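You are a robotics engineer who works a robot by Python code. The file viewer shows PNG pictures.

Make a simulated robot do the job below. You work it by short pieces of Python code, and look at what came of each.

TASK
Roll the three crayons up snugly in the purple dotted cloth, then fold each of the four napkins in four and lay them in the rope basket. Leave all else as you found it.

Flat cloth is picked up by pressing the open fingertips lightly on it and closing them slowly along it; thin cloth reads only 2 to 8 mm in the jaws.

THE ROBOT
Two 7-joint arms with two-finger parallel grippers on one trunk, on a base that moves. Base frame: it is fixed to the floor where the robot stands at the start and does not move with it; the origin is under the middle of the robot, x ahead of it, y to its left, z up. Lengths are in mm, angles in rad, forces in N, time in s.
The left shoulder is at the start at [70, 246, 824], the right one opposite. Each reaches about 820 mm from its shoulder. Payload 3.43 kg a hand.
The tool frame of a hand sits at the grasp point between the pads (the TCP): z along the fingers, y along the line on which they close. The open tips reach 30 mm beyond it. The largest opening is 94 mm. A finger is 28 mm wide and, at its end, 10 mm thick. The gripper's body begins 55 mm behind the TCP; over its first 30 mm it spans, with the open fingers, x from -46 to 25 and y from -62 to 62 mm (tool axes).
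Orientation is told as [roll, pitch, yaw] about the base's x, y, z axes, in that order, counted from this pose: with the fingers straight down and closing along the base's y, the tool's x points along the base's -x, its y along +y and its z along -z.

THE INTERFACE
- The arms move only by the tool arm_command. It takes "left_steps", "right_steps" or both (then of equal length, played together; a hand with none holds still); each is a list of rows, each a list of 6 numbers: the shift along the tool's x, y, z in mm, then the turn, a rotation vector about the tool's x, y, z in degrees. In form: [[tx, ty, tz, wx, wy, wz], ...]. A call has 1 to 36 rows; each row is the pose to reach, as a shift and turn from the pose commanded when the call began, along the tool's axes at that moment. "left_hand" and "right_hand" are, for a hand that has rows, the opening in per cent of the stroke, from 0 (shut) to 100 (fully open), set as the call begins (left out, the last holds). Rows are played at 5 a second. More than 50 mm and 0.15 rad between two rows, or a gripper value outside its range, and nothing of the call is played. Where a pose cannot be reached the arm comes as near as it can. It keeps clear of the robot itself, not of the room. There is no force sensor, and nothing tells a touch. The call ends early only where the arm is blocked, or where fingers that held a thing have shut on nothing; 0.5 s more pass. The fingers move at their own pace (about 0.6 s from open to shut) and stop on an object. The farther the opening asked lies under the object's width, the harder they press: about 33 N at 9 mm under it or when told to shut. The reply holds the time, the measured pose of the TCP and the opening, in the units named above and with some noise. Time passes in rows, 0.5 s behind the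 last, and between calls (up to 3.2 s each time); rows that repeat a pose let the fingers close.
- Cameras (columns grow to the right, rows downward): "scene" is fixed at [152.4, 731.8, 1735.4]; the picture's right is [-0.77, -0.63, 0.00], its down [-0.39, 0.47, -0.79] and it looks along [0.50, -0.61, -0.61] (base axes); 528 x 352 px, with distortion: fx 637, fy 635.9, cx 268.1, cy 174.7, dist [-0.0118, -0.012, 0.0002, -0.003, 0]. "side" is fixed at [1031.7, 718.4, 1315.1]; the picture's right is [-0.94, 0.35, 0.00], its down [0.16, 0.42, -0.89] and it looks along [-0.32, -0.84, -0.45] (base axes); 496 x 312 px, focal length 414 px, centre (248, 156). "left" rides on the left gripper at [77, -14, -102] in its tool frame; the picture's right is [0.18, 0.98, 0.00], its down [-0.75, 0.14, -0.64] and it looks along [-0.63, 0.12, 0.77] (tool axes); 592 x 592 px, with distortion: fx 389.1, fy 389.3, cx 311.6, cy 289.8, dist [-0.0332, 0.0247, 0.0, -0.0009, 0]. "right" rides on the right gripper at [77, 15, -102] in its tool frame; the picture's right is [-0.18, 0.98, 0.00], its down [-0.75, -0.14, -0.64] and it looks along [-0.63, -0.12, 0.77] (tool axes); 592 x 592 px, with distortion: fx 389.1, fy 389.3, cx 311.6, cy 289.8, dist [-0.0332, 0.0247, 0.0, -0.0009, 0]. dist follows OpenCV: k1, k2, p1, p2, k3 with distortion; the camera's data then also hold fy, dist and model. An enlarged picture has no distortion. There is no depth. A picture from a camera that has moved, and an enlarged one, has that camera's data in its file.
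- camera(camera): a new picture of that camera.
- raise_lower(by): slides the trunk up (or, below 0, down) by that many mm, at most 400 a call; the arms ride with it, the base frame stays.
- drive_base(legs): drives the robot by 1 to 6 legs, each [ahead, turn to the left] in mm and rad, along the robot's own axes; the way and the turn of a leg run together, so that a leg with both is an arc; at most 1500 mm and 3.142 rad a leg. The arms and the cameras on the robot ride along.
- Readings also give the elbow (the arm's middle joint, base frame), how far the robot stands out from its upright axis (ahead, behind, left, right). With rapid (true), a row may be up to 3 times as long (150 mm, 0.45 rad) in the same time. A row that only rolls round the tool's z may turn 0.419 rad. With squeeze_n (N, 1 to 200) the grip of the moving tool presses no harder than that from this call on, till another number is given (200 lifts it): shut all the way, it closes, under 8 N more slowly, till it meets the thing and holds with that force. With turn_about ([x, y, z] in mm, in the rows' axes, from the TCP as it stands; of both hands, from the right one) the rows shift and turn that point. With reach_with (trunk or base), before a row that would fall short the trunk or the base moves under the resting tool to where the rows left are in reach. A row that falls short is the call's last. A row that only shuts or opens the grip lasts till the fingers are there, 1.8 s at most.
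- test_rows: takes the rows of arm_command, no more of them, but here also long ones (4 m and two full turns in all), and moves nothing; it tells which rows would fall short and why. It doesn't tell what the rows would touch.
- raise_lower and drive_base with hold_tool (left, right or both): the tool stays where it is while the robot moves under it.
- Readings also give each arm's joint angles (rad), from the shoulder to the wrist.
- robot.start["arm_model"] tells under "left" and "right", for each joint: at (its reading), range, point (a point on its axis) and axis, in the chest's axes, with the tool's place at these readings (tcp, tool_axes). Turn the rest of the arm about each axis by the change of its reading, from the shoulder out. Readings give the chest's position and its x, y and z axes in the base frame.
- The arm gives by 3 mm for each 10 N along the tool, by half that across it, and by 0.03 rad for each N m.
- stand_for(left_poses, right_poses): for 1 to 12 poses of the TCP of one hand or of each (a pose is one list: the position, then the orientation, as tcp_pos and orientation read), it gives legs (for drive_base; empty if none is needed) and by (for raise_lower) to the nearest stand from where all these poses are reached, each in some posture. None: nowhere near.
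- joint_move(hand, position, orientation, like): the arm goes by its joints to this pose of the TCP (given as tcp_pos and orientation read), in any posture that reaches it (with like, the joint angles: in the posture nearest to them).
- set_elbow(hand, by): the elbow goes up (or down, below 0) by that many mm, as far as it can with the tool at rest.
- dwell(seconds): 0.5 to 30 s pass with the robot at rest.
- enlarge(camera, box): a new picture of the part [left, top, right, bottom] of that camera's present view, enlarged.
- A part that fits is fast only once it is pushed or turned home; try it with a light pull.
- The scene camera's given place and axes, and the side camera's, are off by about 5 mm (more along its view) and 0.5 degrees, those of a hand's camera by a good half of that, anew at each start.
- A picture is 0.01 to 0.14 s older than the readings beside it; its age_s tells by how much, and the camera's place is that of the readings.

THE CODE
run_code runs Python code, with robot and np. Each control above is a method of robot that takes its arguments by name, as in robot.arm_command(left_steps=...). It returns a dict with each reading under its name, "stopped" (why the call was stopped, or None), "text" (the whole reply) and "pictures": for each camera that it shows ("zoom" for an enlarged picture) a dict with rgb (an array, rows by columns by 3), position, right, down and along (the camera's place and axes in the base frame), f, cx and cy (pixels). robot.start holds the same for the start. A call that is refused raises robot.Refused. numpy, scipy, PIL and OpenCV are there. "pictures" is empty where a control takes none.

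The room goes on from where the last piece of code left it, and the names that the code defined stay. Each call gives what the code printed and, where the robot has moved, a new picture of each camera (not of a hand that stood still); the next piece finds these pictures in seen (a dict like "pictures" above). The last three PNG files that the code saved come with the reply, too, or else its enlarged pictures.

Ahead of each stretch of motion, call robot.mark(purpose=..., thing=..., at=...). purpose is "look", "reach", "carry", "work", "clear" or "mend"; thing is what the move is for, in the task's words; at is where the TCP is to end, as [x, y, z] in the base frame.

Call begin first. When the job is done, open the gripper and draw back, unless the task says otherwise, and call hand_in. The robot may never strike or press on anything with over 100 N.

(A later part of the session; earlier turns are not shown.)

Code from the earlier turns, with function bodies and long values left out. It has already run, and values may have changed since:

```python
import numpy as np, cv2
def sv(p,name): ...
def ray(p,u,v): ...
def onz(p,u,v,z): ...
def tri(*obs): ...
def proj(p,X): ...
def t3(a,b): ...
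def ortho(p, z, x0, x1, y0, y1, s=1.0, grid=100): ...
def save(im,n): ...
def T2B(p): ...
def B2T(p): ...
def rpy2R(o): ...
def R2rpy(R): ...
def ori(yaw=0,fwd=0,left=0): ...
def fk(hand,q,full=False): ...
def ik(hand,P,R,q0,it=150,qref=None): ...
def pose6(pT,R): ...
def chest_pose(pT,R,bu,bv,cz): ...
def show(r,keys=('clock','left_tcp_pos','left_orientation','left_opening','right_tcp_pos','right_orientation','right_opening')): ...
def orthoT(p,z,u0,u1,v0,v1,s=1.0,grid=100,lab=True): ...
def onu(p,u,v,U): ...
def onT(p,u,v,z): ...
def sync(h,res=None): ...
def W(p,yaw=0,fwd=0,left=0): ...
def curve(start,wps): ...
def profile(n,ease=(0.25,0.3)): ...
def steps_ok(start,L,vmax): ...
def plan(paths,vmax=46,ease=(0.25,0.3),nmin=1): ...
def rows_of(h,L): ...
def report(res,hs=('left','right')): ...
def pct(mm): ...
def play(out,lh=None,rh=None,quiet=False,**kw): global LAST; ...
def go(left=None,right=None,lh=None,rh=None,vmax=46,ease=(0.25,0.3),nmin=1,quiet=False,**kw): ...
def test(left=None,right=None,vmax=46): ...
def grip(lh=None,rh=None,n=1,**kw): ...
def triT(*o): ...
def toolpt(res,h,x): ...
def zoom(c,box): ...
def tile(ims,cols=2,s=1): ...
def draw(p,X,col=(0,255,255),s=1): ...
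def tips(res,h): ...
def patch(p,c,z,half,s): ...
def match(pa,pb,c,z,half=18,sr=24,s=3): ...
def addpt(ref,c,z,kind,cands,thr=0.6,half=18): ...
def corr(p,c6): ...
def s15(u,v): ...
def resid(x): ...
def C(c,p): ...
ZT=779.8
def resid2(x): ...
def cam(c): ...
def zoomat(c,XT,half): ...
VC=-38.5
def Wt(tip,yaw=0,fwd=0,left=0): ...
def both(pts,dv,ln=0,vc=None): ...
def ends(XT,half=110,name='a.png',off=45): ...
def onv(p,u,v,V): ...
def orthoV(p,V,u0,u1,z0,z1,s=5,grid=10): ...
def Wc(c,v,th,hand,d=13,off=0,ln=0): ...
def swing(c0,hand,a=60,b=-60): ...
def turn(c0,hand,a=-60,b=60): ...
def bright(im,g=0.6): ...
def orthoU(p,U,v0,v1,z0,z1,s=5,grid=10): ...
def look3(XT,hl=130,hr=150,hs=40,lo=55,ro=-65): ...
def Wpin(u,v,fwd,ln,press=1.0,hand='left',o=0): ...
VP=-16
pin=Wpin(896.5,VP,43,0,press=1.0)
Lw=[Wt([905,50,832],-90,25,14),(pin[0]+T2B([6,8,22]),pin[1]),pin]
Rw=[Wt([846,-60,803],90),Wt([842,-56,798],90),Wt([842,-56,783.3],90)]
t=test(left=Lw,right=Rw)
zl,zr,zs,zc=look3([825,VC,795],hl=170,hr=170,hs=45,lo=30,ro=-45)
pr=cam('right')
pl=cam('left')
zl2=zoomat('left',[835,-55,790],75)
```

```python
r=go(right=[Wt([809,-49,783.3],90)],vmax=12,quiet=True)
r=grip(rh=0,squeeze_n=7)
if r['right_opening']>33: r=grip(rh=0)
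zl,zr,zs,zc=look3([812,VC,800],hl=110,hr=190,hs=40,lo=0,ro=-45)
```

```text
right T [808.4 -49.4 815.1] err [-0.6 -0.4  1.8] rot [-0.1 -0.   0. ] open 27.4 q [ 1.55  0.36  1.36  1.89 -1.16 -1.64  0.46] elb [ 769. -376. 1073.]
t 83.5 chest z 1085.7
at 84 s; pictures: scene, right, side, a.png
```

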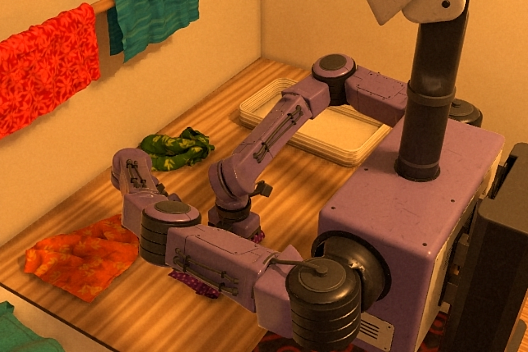

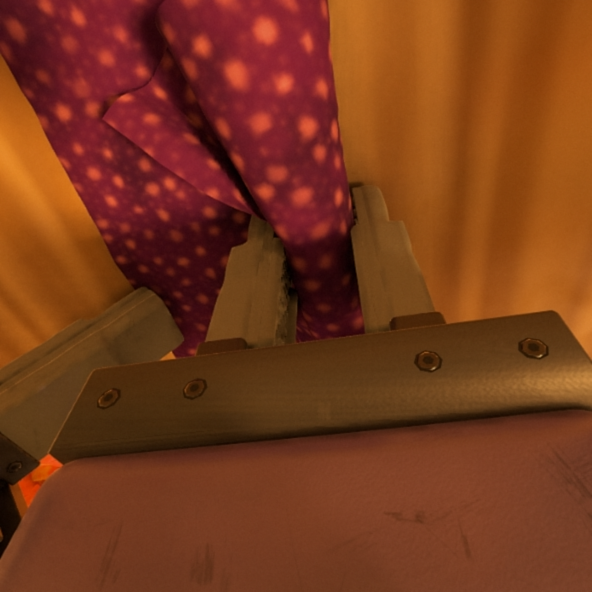

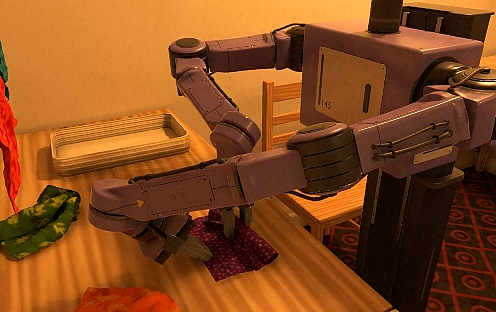

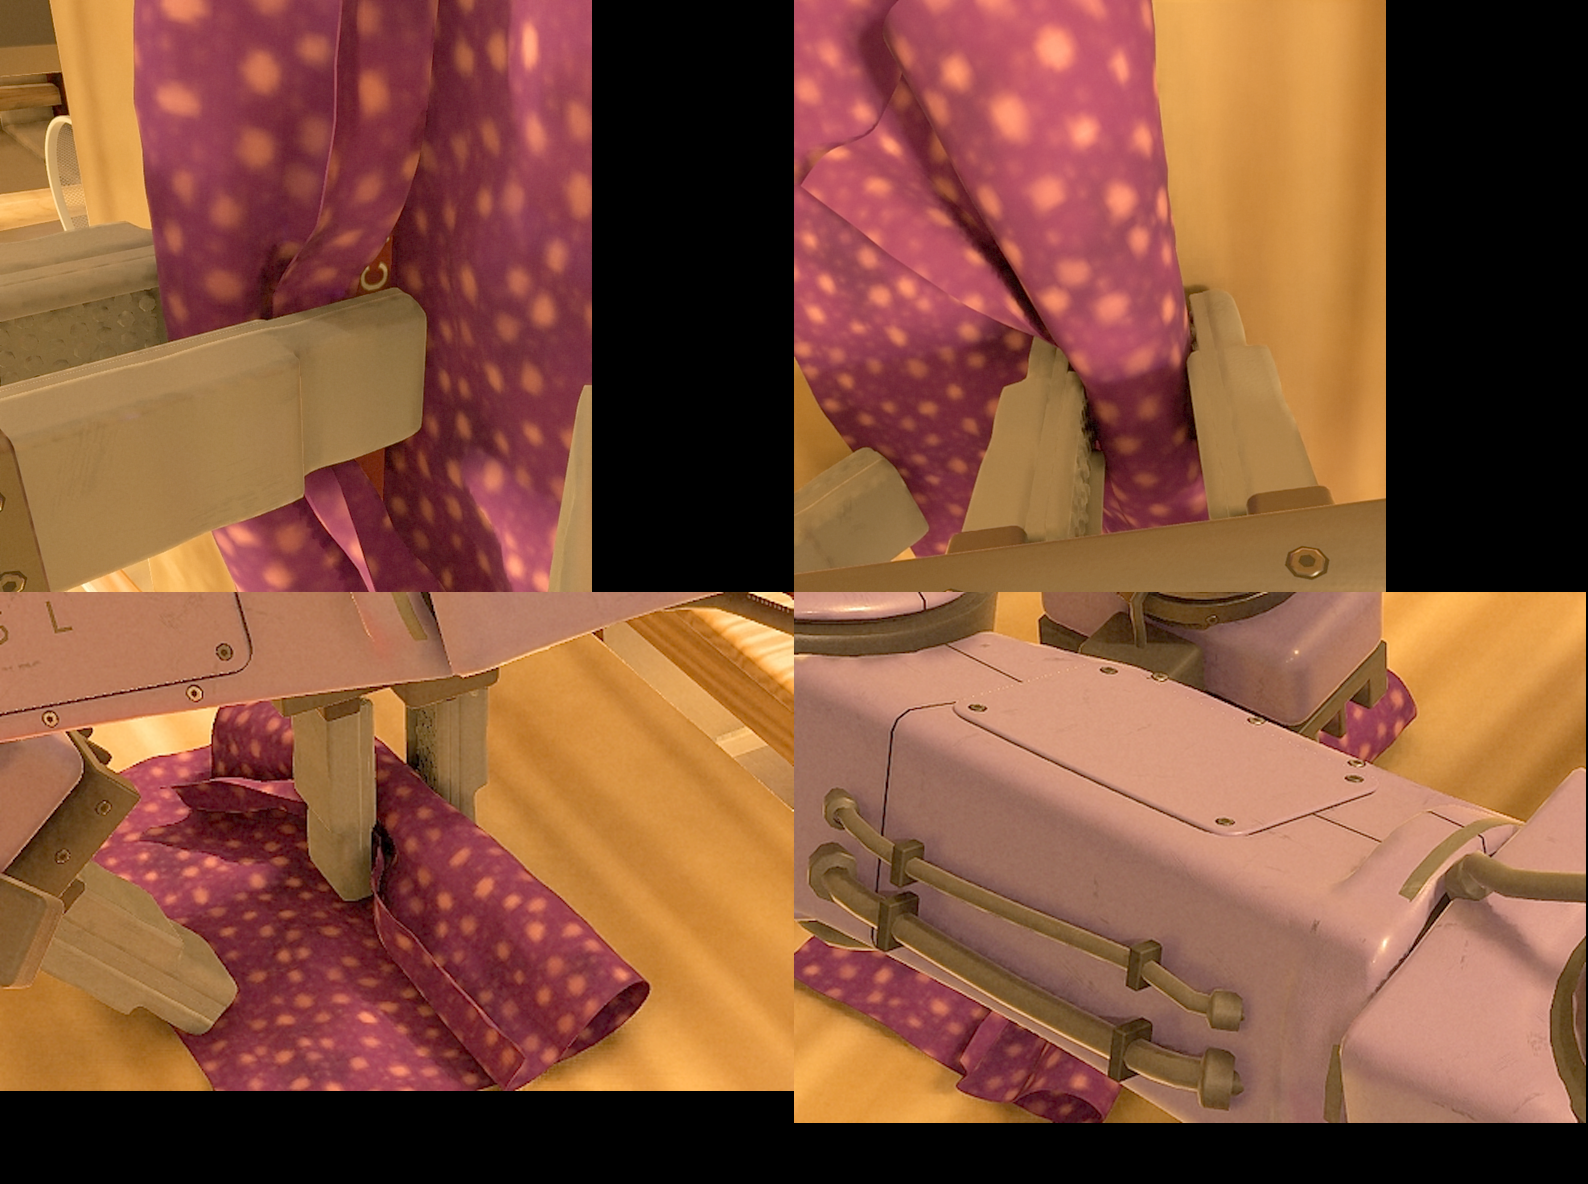

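```python
VR,VL=-49,-6; H=ZT+44; c0=(826,H); dR=7.2
Rw=[Wt([810,VR,796],90,-4),Wc((820,H-3),VR,-28,'right',dR),Wc(c0,VR,-60,'right',dR)]
Lw=[(pin[0]+T2B([0,2,12]),pin[1]),Wt([880,VL+8,822],-90,50),Wc(c0,VL,57,'left',-30)]
t=test(left=Lw+[Wc(c0,VL,60,'left',-8),Wc(c0,VL,60,'left',11)],right=Rw+[Wc(c0,VR,-60.1,'right',dR),Wc(c0,VR,-60.2,'right',dR)])
if 'every row' in t['text']:
    robot.mark(purpose='work',thing='crayons in the purple dotted cloth',at=Rw[-1][0].tolist())
    r=go(left=Lw,right=Rw,lh=40,vmax=24)
    zl,zr,zs,zc=look3([830,VC,815],hl=170,hr=190,hs=42,lo=45,ro=-45)
```

```text
10 rows: every row is in reach
left T [876.5  -6.3 856.8] err [ 0.2 -0.3  0.3] rot [ 0.2 -0.1 -0.1] open 39.9 q [ 1.56  0.05  1.07  0.83  0.48 -2.6   0.22] elb [ 779.  180. 1072.]
right T [806.1 -49.7 834.8] err [-0.2 -0.7 -0.4] rot [-0.   0.1  0. ] open 26.6 q [ 1.68  0.09  0.98  2.21 -1.91 -2.17  1.51] elb [ 779. -302. 1104.]
t 87.8 chest z 1089.5
at 88 s; pictures: scene, right, left, side, a.png
```

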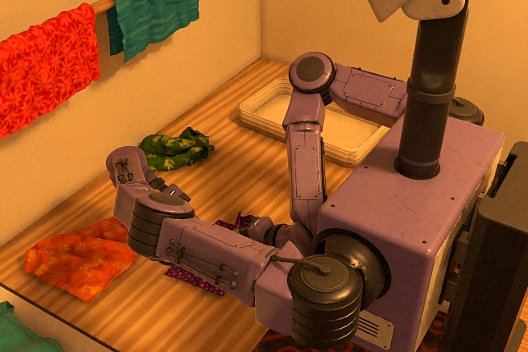

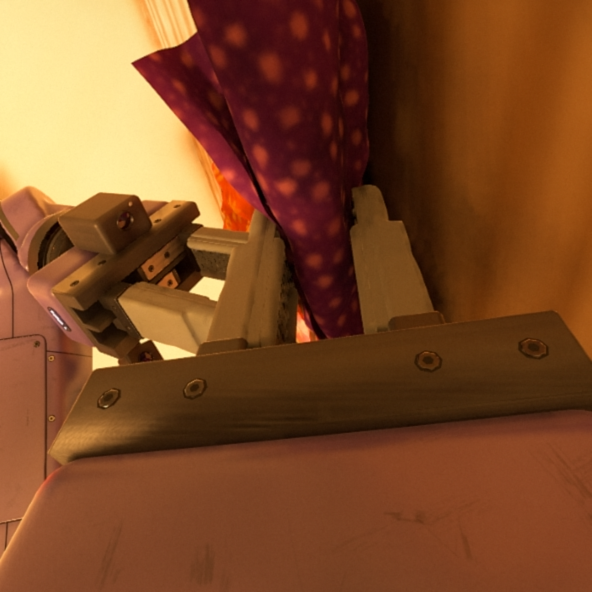

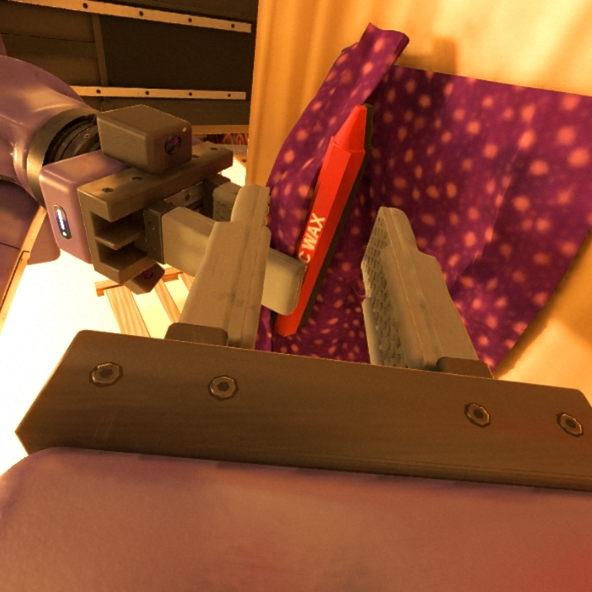

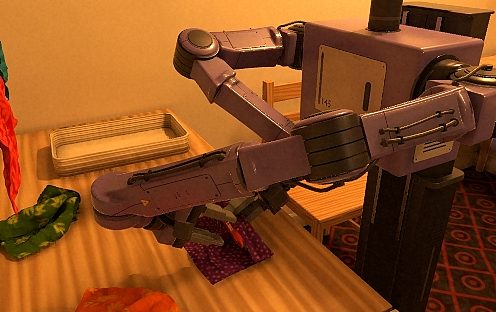

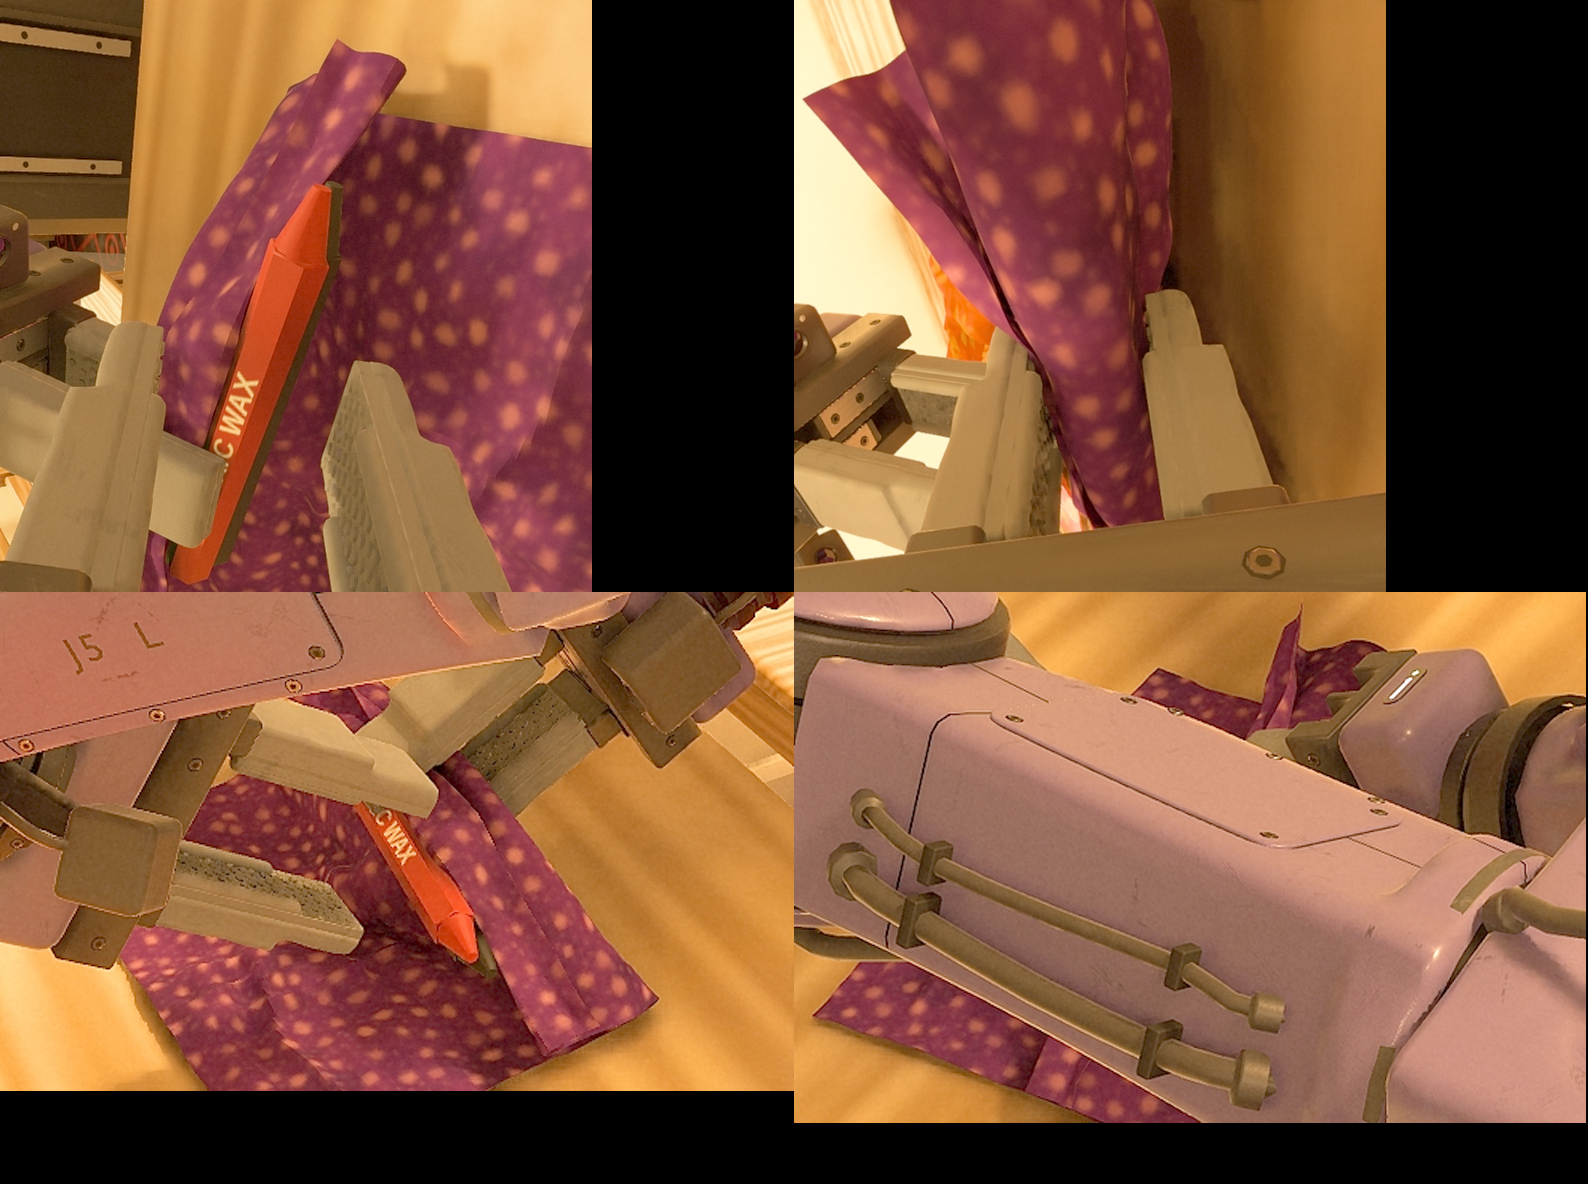

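```python
pl=cam('left'); zs=zoomat('side',[840,-10,800],50); zr=C('right',zoom('right',[100,0,440,340]))
save(tile([bright(orthoT(pl,782,760,915,-160,70,3.7,grid=10)),bright(orthoT(zs,782,760,915,-160,70,3.7,grid=10)),orthoV(zs,58,760,915,770,860,5.3),bright(zr['rgb'])],2),'a.png')
```

```text
at 88 s; pictures: a.png
```

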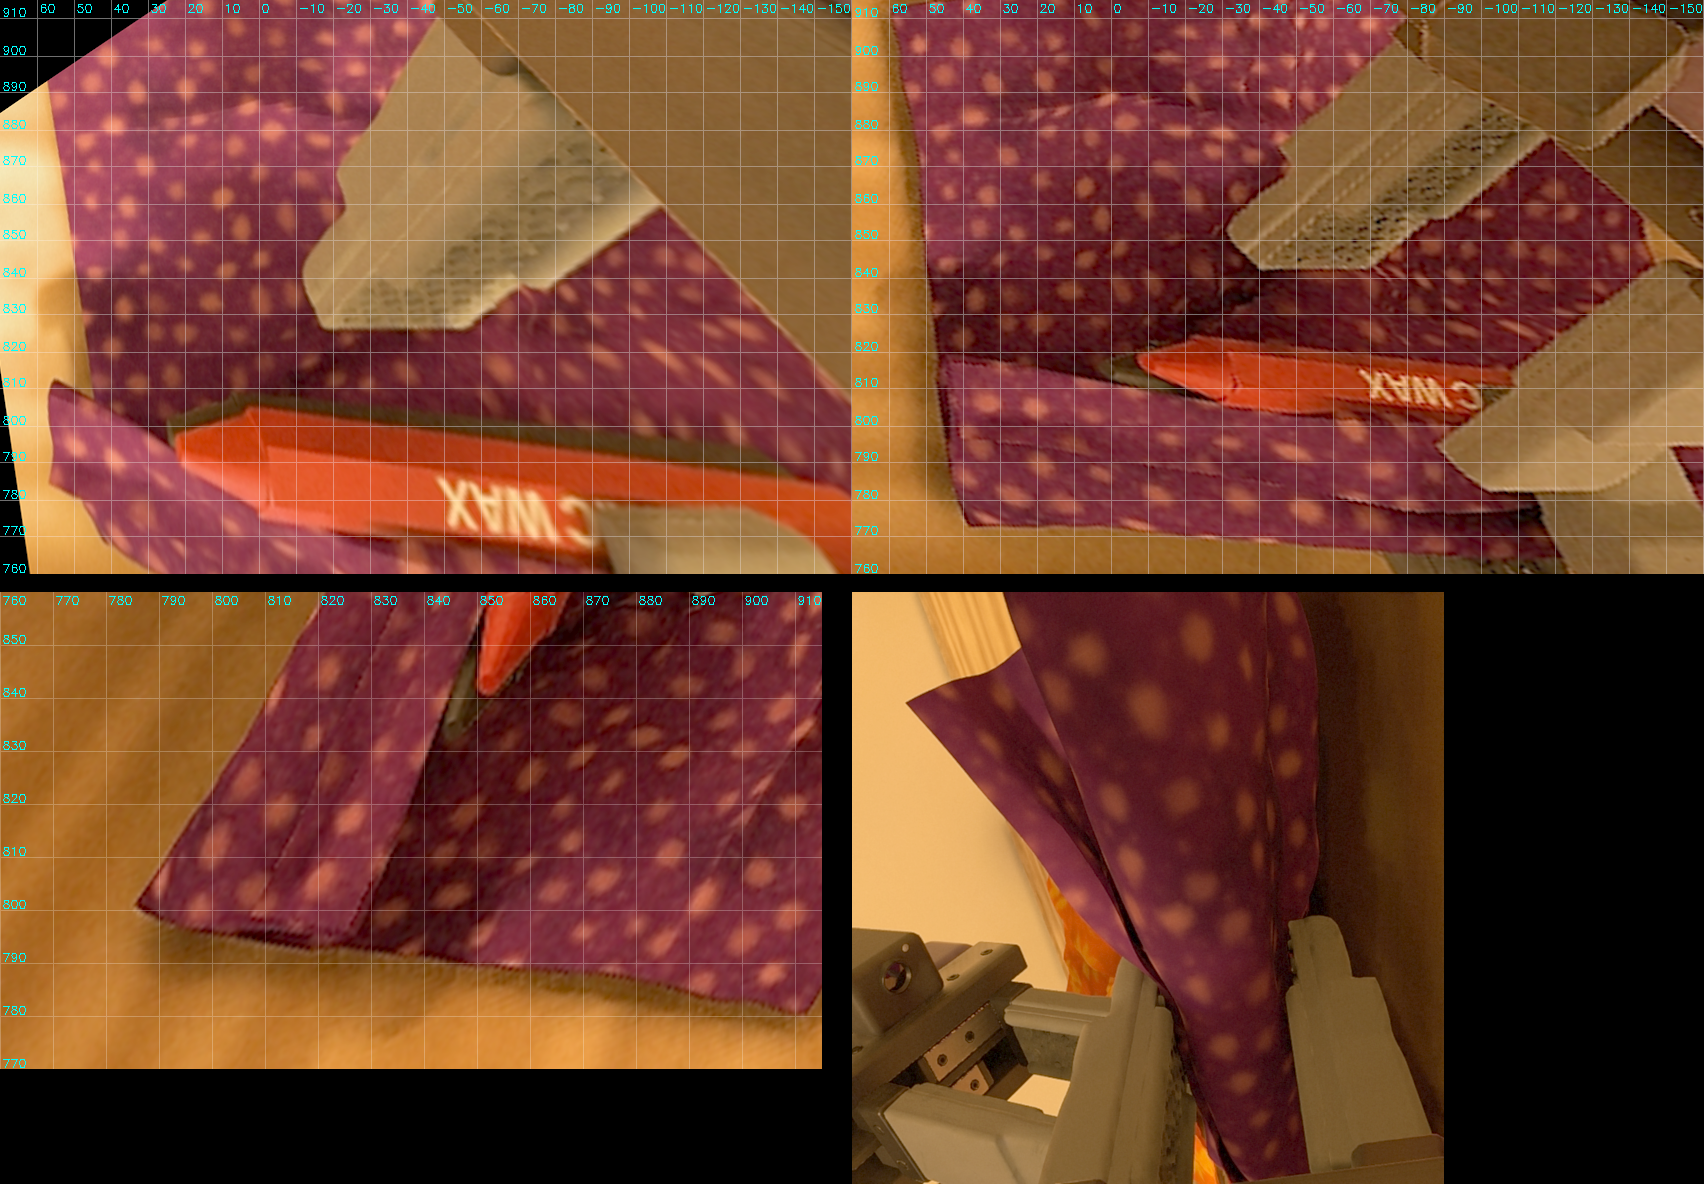

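```python
robot.mark(purpose='mend',thing='crayons in the purple dotted cloth',at=T2B([818,VR,815]).tolist())
r=go(right=[Wc((824,H-4),VR,-25,'right',dR),Wt([821,VR,798],90,2),Wt([818,VR,785.3],90,0)],left=[Wt([885,-10,828],-90,48),Wt([900,-12,812],-90,40)],lh=0,vmax=22)
zl,zr,zs,zc=look3([820,VC,800],hl=170,hr=200,hs=45,lo=45,ro=-45)
pl=cam('left'); pr=cam('right')
save(tile([bright(orthoT(pl,782,760,930,-160,70,3.7,grid=10)),bright(orthoT(zs,782,760,930,-160,70,3.7,grid=10)),bright(orthoT(pr,782,760,930,-160,70,3.7,grid=10))],2),'b.png')
```

```text
left T [919.  -12.4 835.4] err [-0.3 -0.4  0.4] rot [ 0.1 -0.2 -0.1] open 0.0 q [ 1.56  0.04  1.15  0.8  -0.02 -2.27 -0.06] elb [ 779.  176. 1075.]
right T [818.5 -49.5 816.6] err [ 0.5 -0.5  1.3] rot [-0.  0. -0.] open 16.7 q [ 1.55  0.35  1.36  1.85 -1.17 -1.63  0.43] elb [ 770. -374. 1078.]
t 92.7 chest z 1091.1
at 93 s; pictures: scene, right, left, side, a.png, b.png
```

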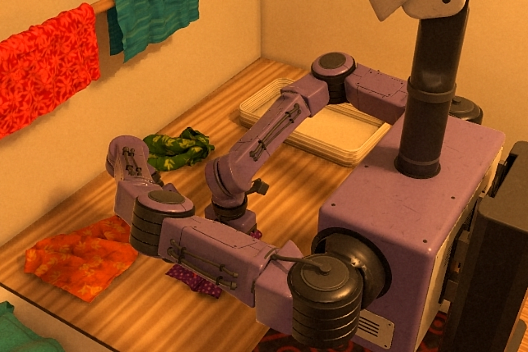

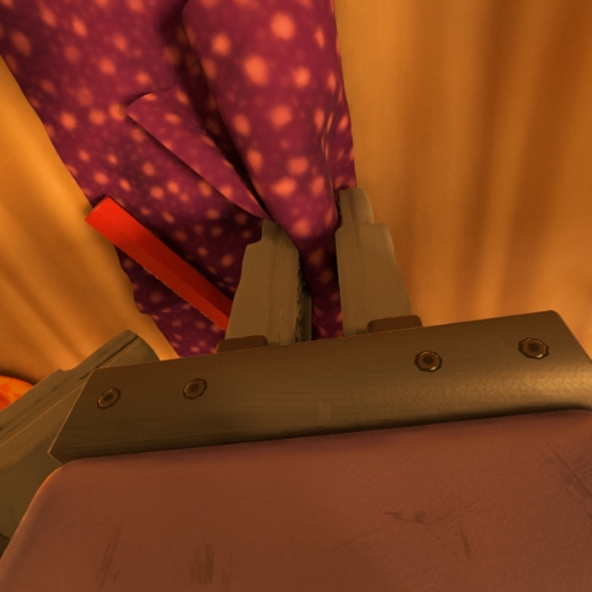

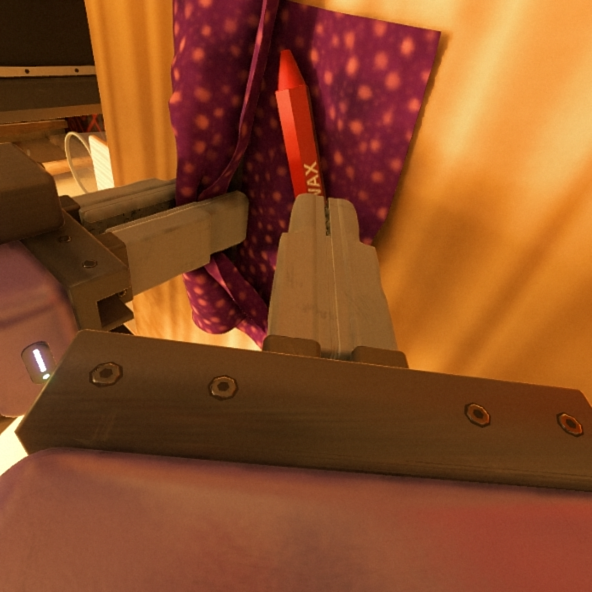

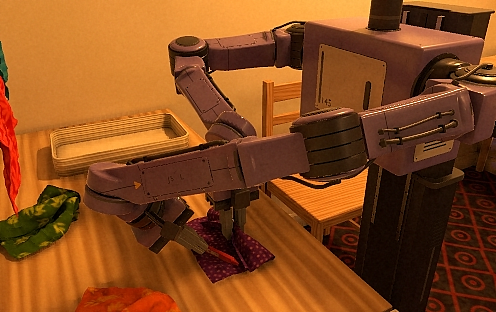

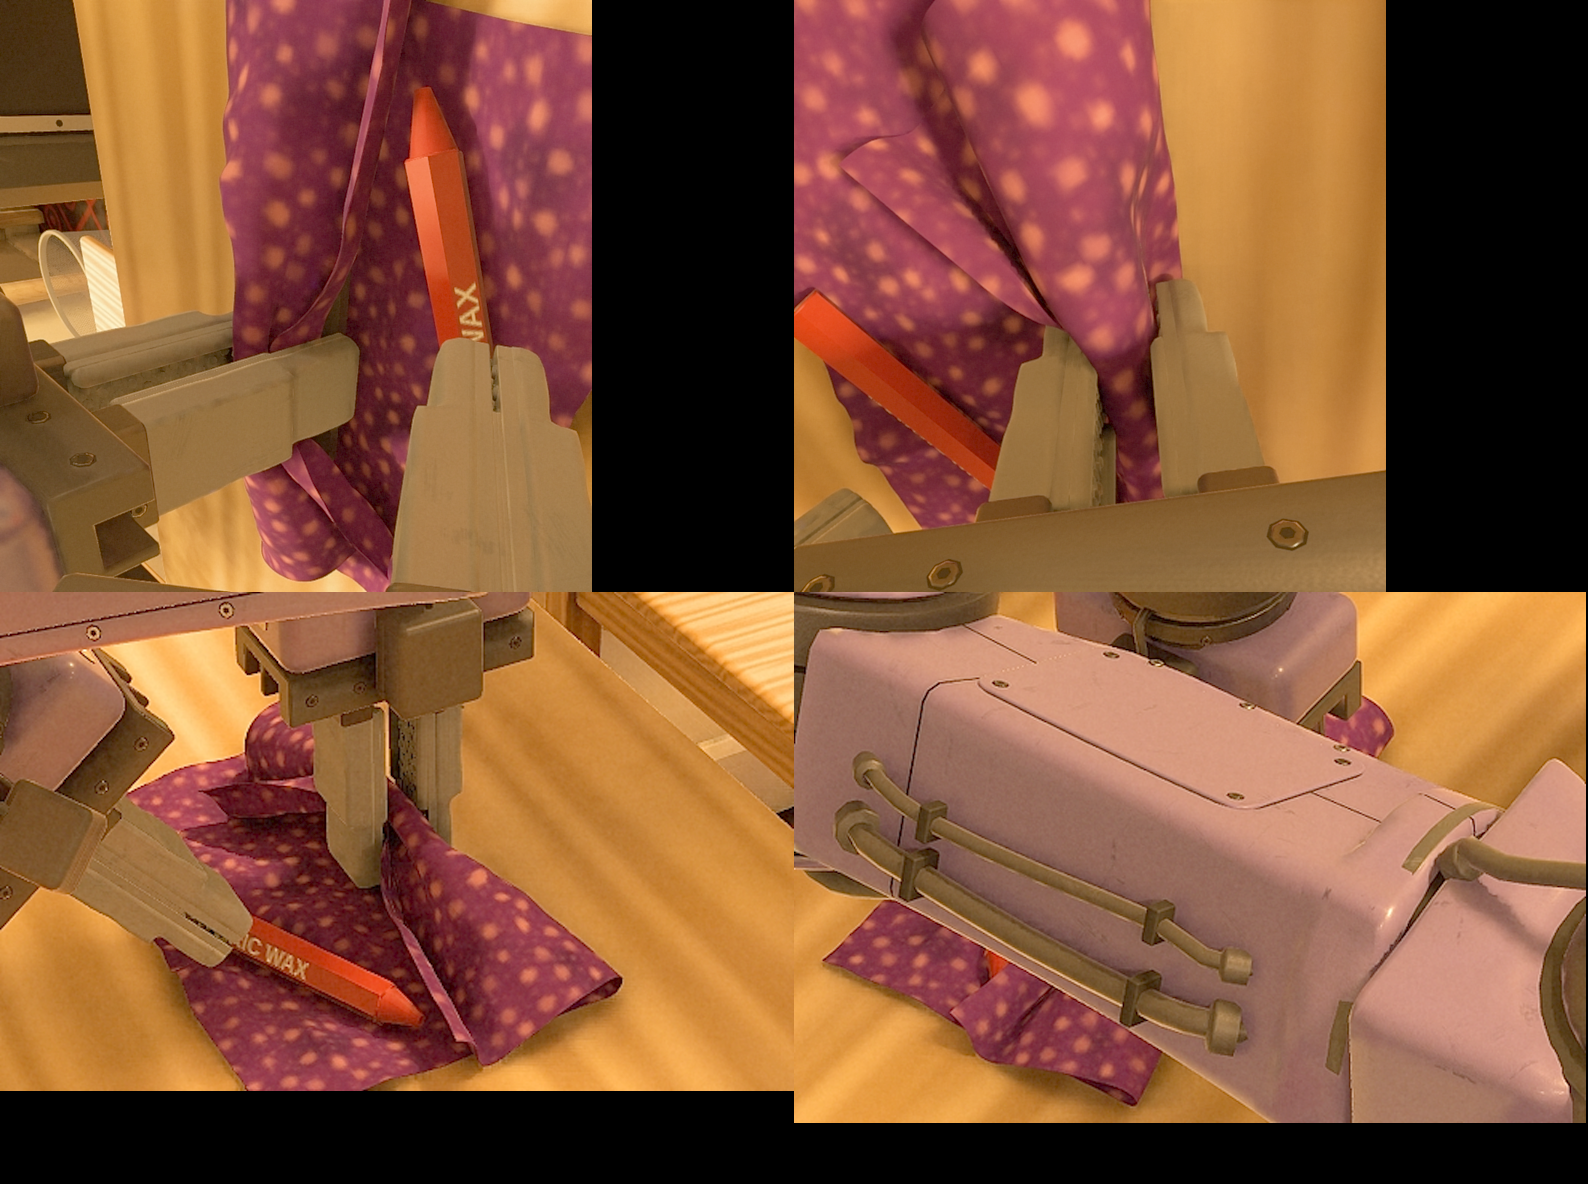

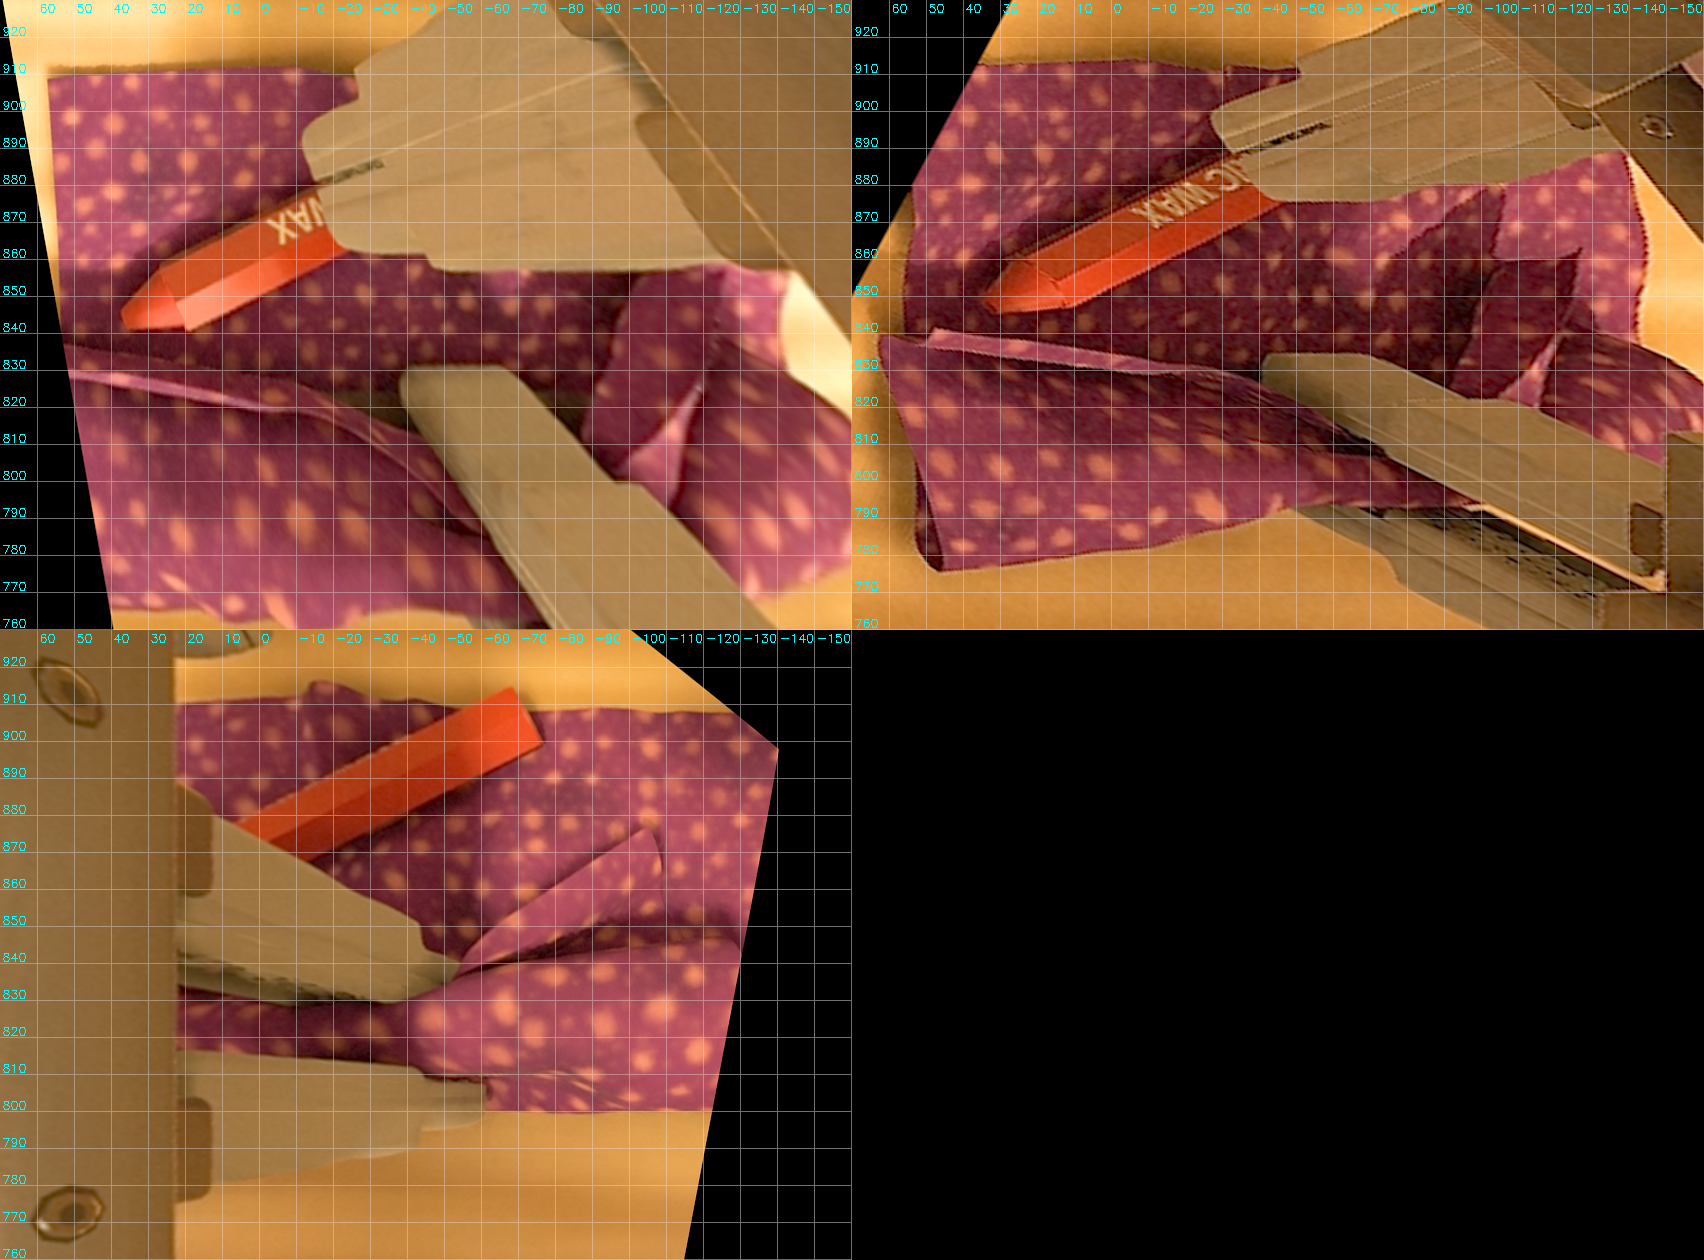

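```python
pin=Wpin(904,-2,43,0,press=1.0)
r=go(left=[(pin[0]+T2B([2,0,8]),pin[1]),pin],vmax=12)
r=go(right=[Wt([817,VR,784.5],90),Wt([810,VR,783.5],90),Wt([772,VR+3,783.5],90)],rh=38,vmax=8,ease=(0.25,0.2),squeeze_n=200)
zl,zr,zs,zc=look3([790,VC,795],hl=170,hr=200,hs=48,lo=45,ro=-45)
```

```text
left T [918.2  -2.3 809.8] err [ 0.3 -0.3  1.8] rot [-0.1 -0.3 -0.1] open 0.0 q [ 1.48  0.01  1.13  0.69  0.02 -2.32 -0.09] elb [ 777.  166. 1054.]
t 93.9 chest z 1091.2
right T [772.2 -46.4 813.5] err [ 0.2 -0.4  0. ] rot [-0.  -0.1 -0.2] open 38.0 q [ 1.57  0.35  1.32  1.99 -1.2  -1.61  0.56] elb [ 771. -373. 1082.]
t 96.0 chest z 1088.7
at 96 s; pictures: scene, right, left, side, a.png
```

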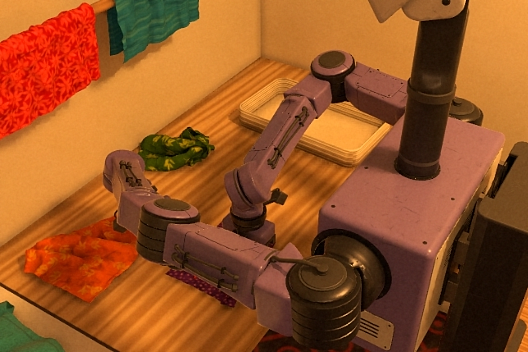

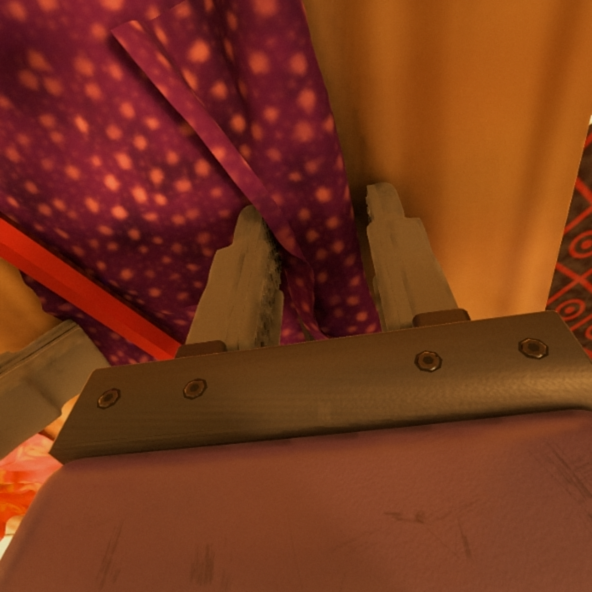

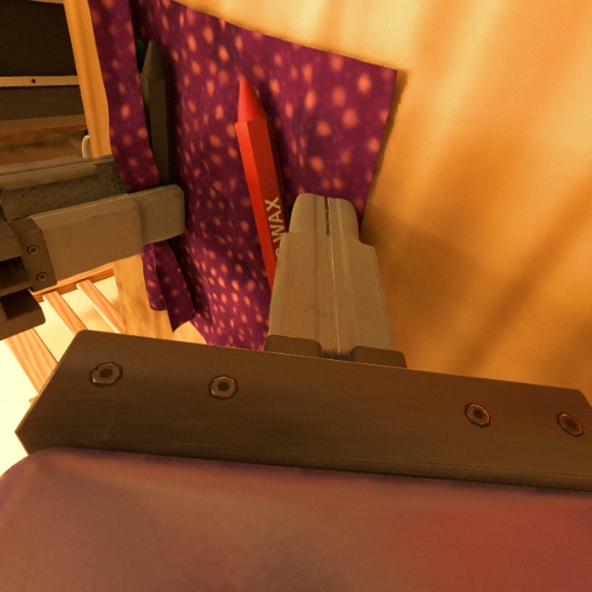

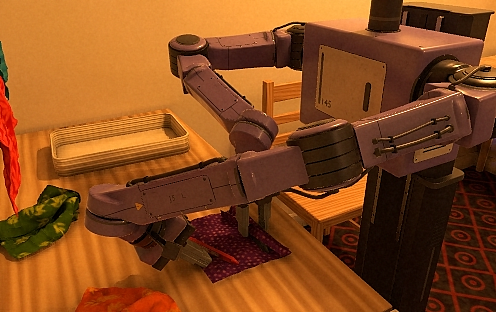

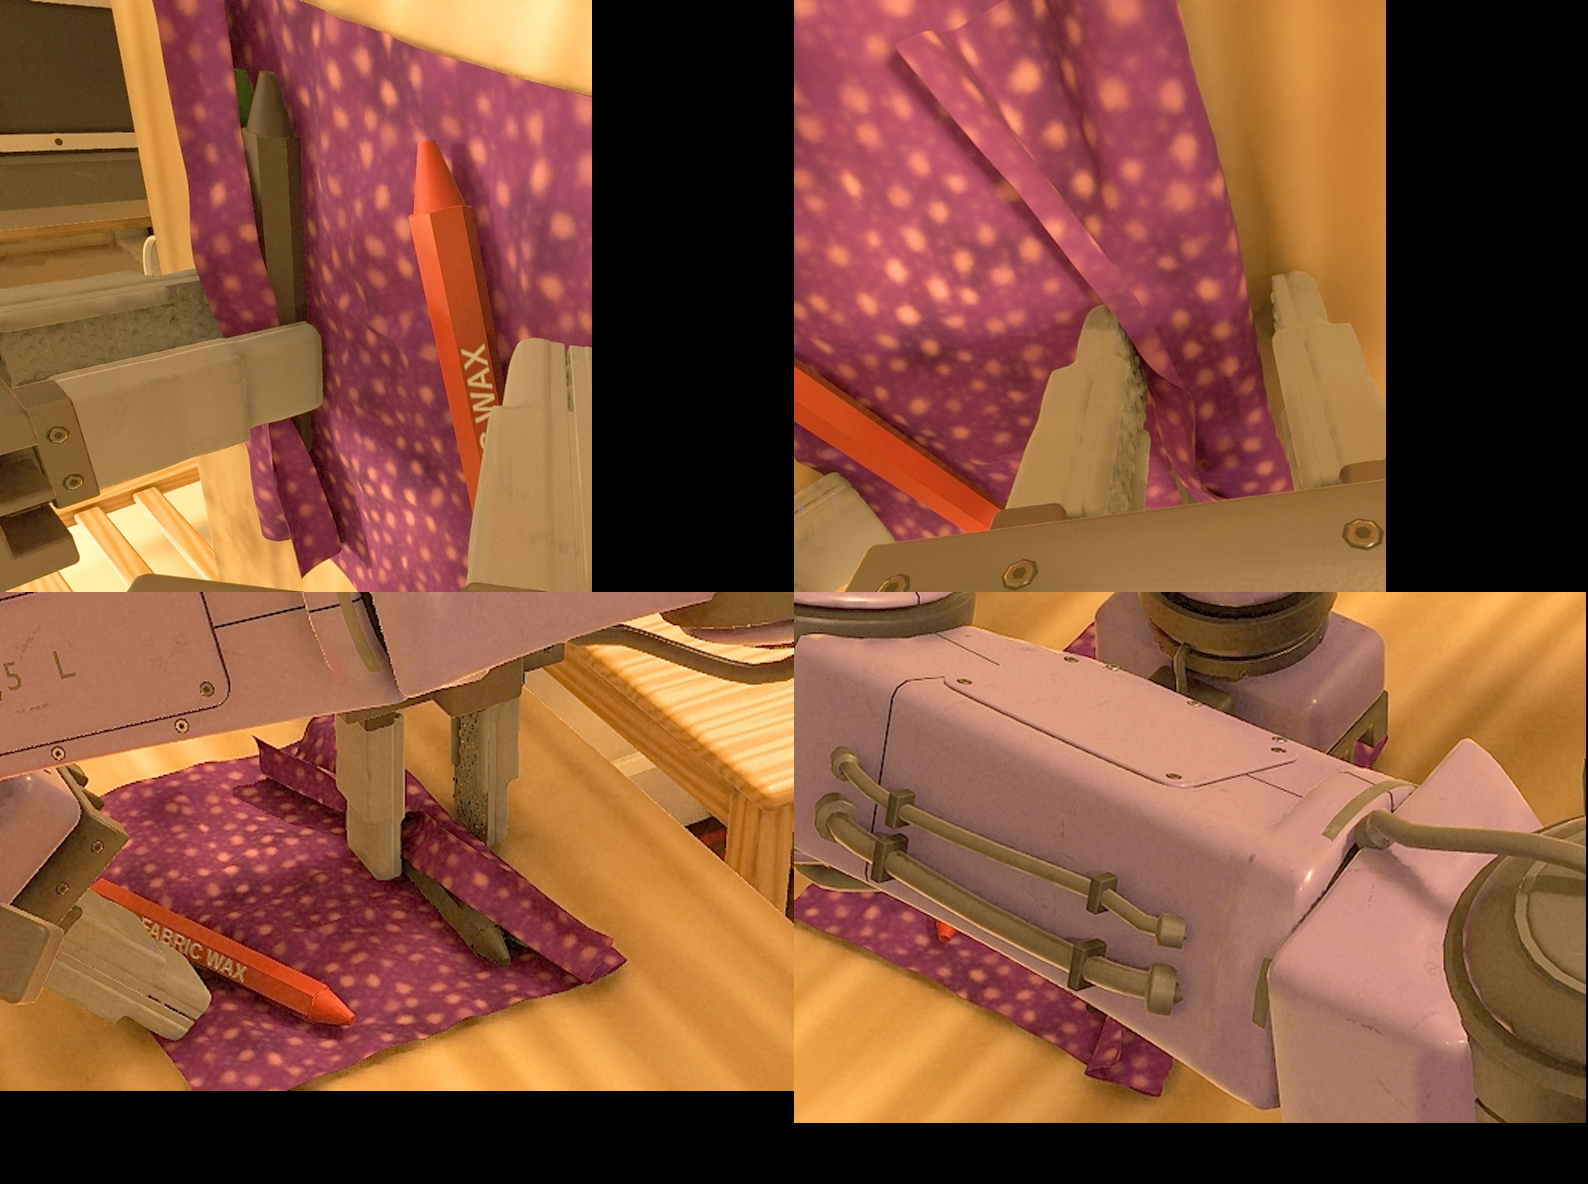

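```python
robot.mark(purpose='reach',thing='red crayon',at=T2B([880,-20,812]).tolist())
r=go(left=[(pin[0]+T2B([4,4,18]),pin[1]),Wt([870,65,840],-90,15,12),Wt([790,100,860],-90,0,12)],
     right=[Wt([772,VR+3,800],90),Wt([776,VR+3,822],90),Wt([815,-42,845],100),Wt([872,-30,850],112)],lh=30,vmax=35)
pl=cam('left'); pr=cam('right'); zs=zoomat('side',[830,-38,785],52)
save(tile([bright(orthoT(pl,786,720,930,-160,80,3.5,grid=10)),bright(orthoT(pr,786,720,930,-160,80,3.5,grid=10))],2),'a.png')
save(tile([bright(cv2.resize(zs['rgb'],None,fx=1.7,fy=1.7,interpolation=cv2.INTER_CUBIC)),bright(zoomat('left',[775,0,790],110)['rgb'])],2),'b.png')
```

```text
left T [790.4 105.6 889.3] err [ 0.4 -0.6 -0. ] rot [-0.1 -0.3 -0.2] open 30.0 q [ 1.85  1.13  1.23  2.33 -1.04 -1.46  0.01] elb [ 636.  440. 1122.]
right T [872.2 -30.1 880. ] err [ 0.2 -0.1  0. ] rot [0.  0.3 0.1] open 38.0 q [ 1.59  0.27  1.5   1.64 -0.98 -1.82 -0.02] elb [ 775. -350. 1093.]
t 98.8 chest z 1089.4
at 99 s; pictures: scene, right, left, side, a.png, b.png
```

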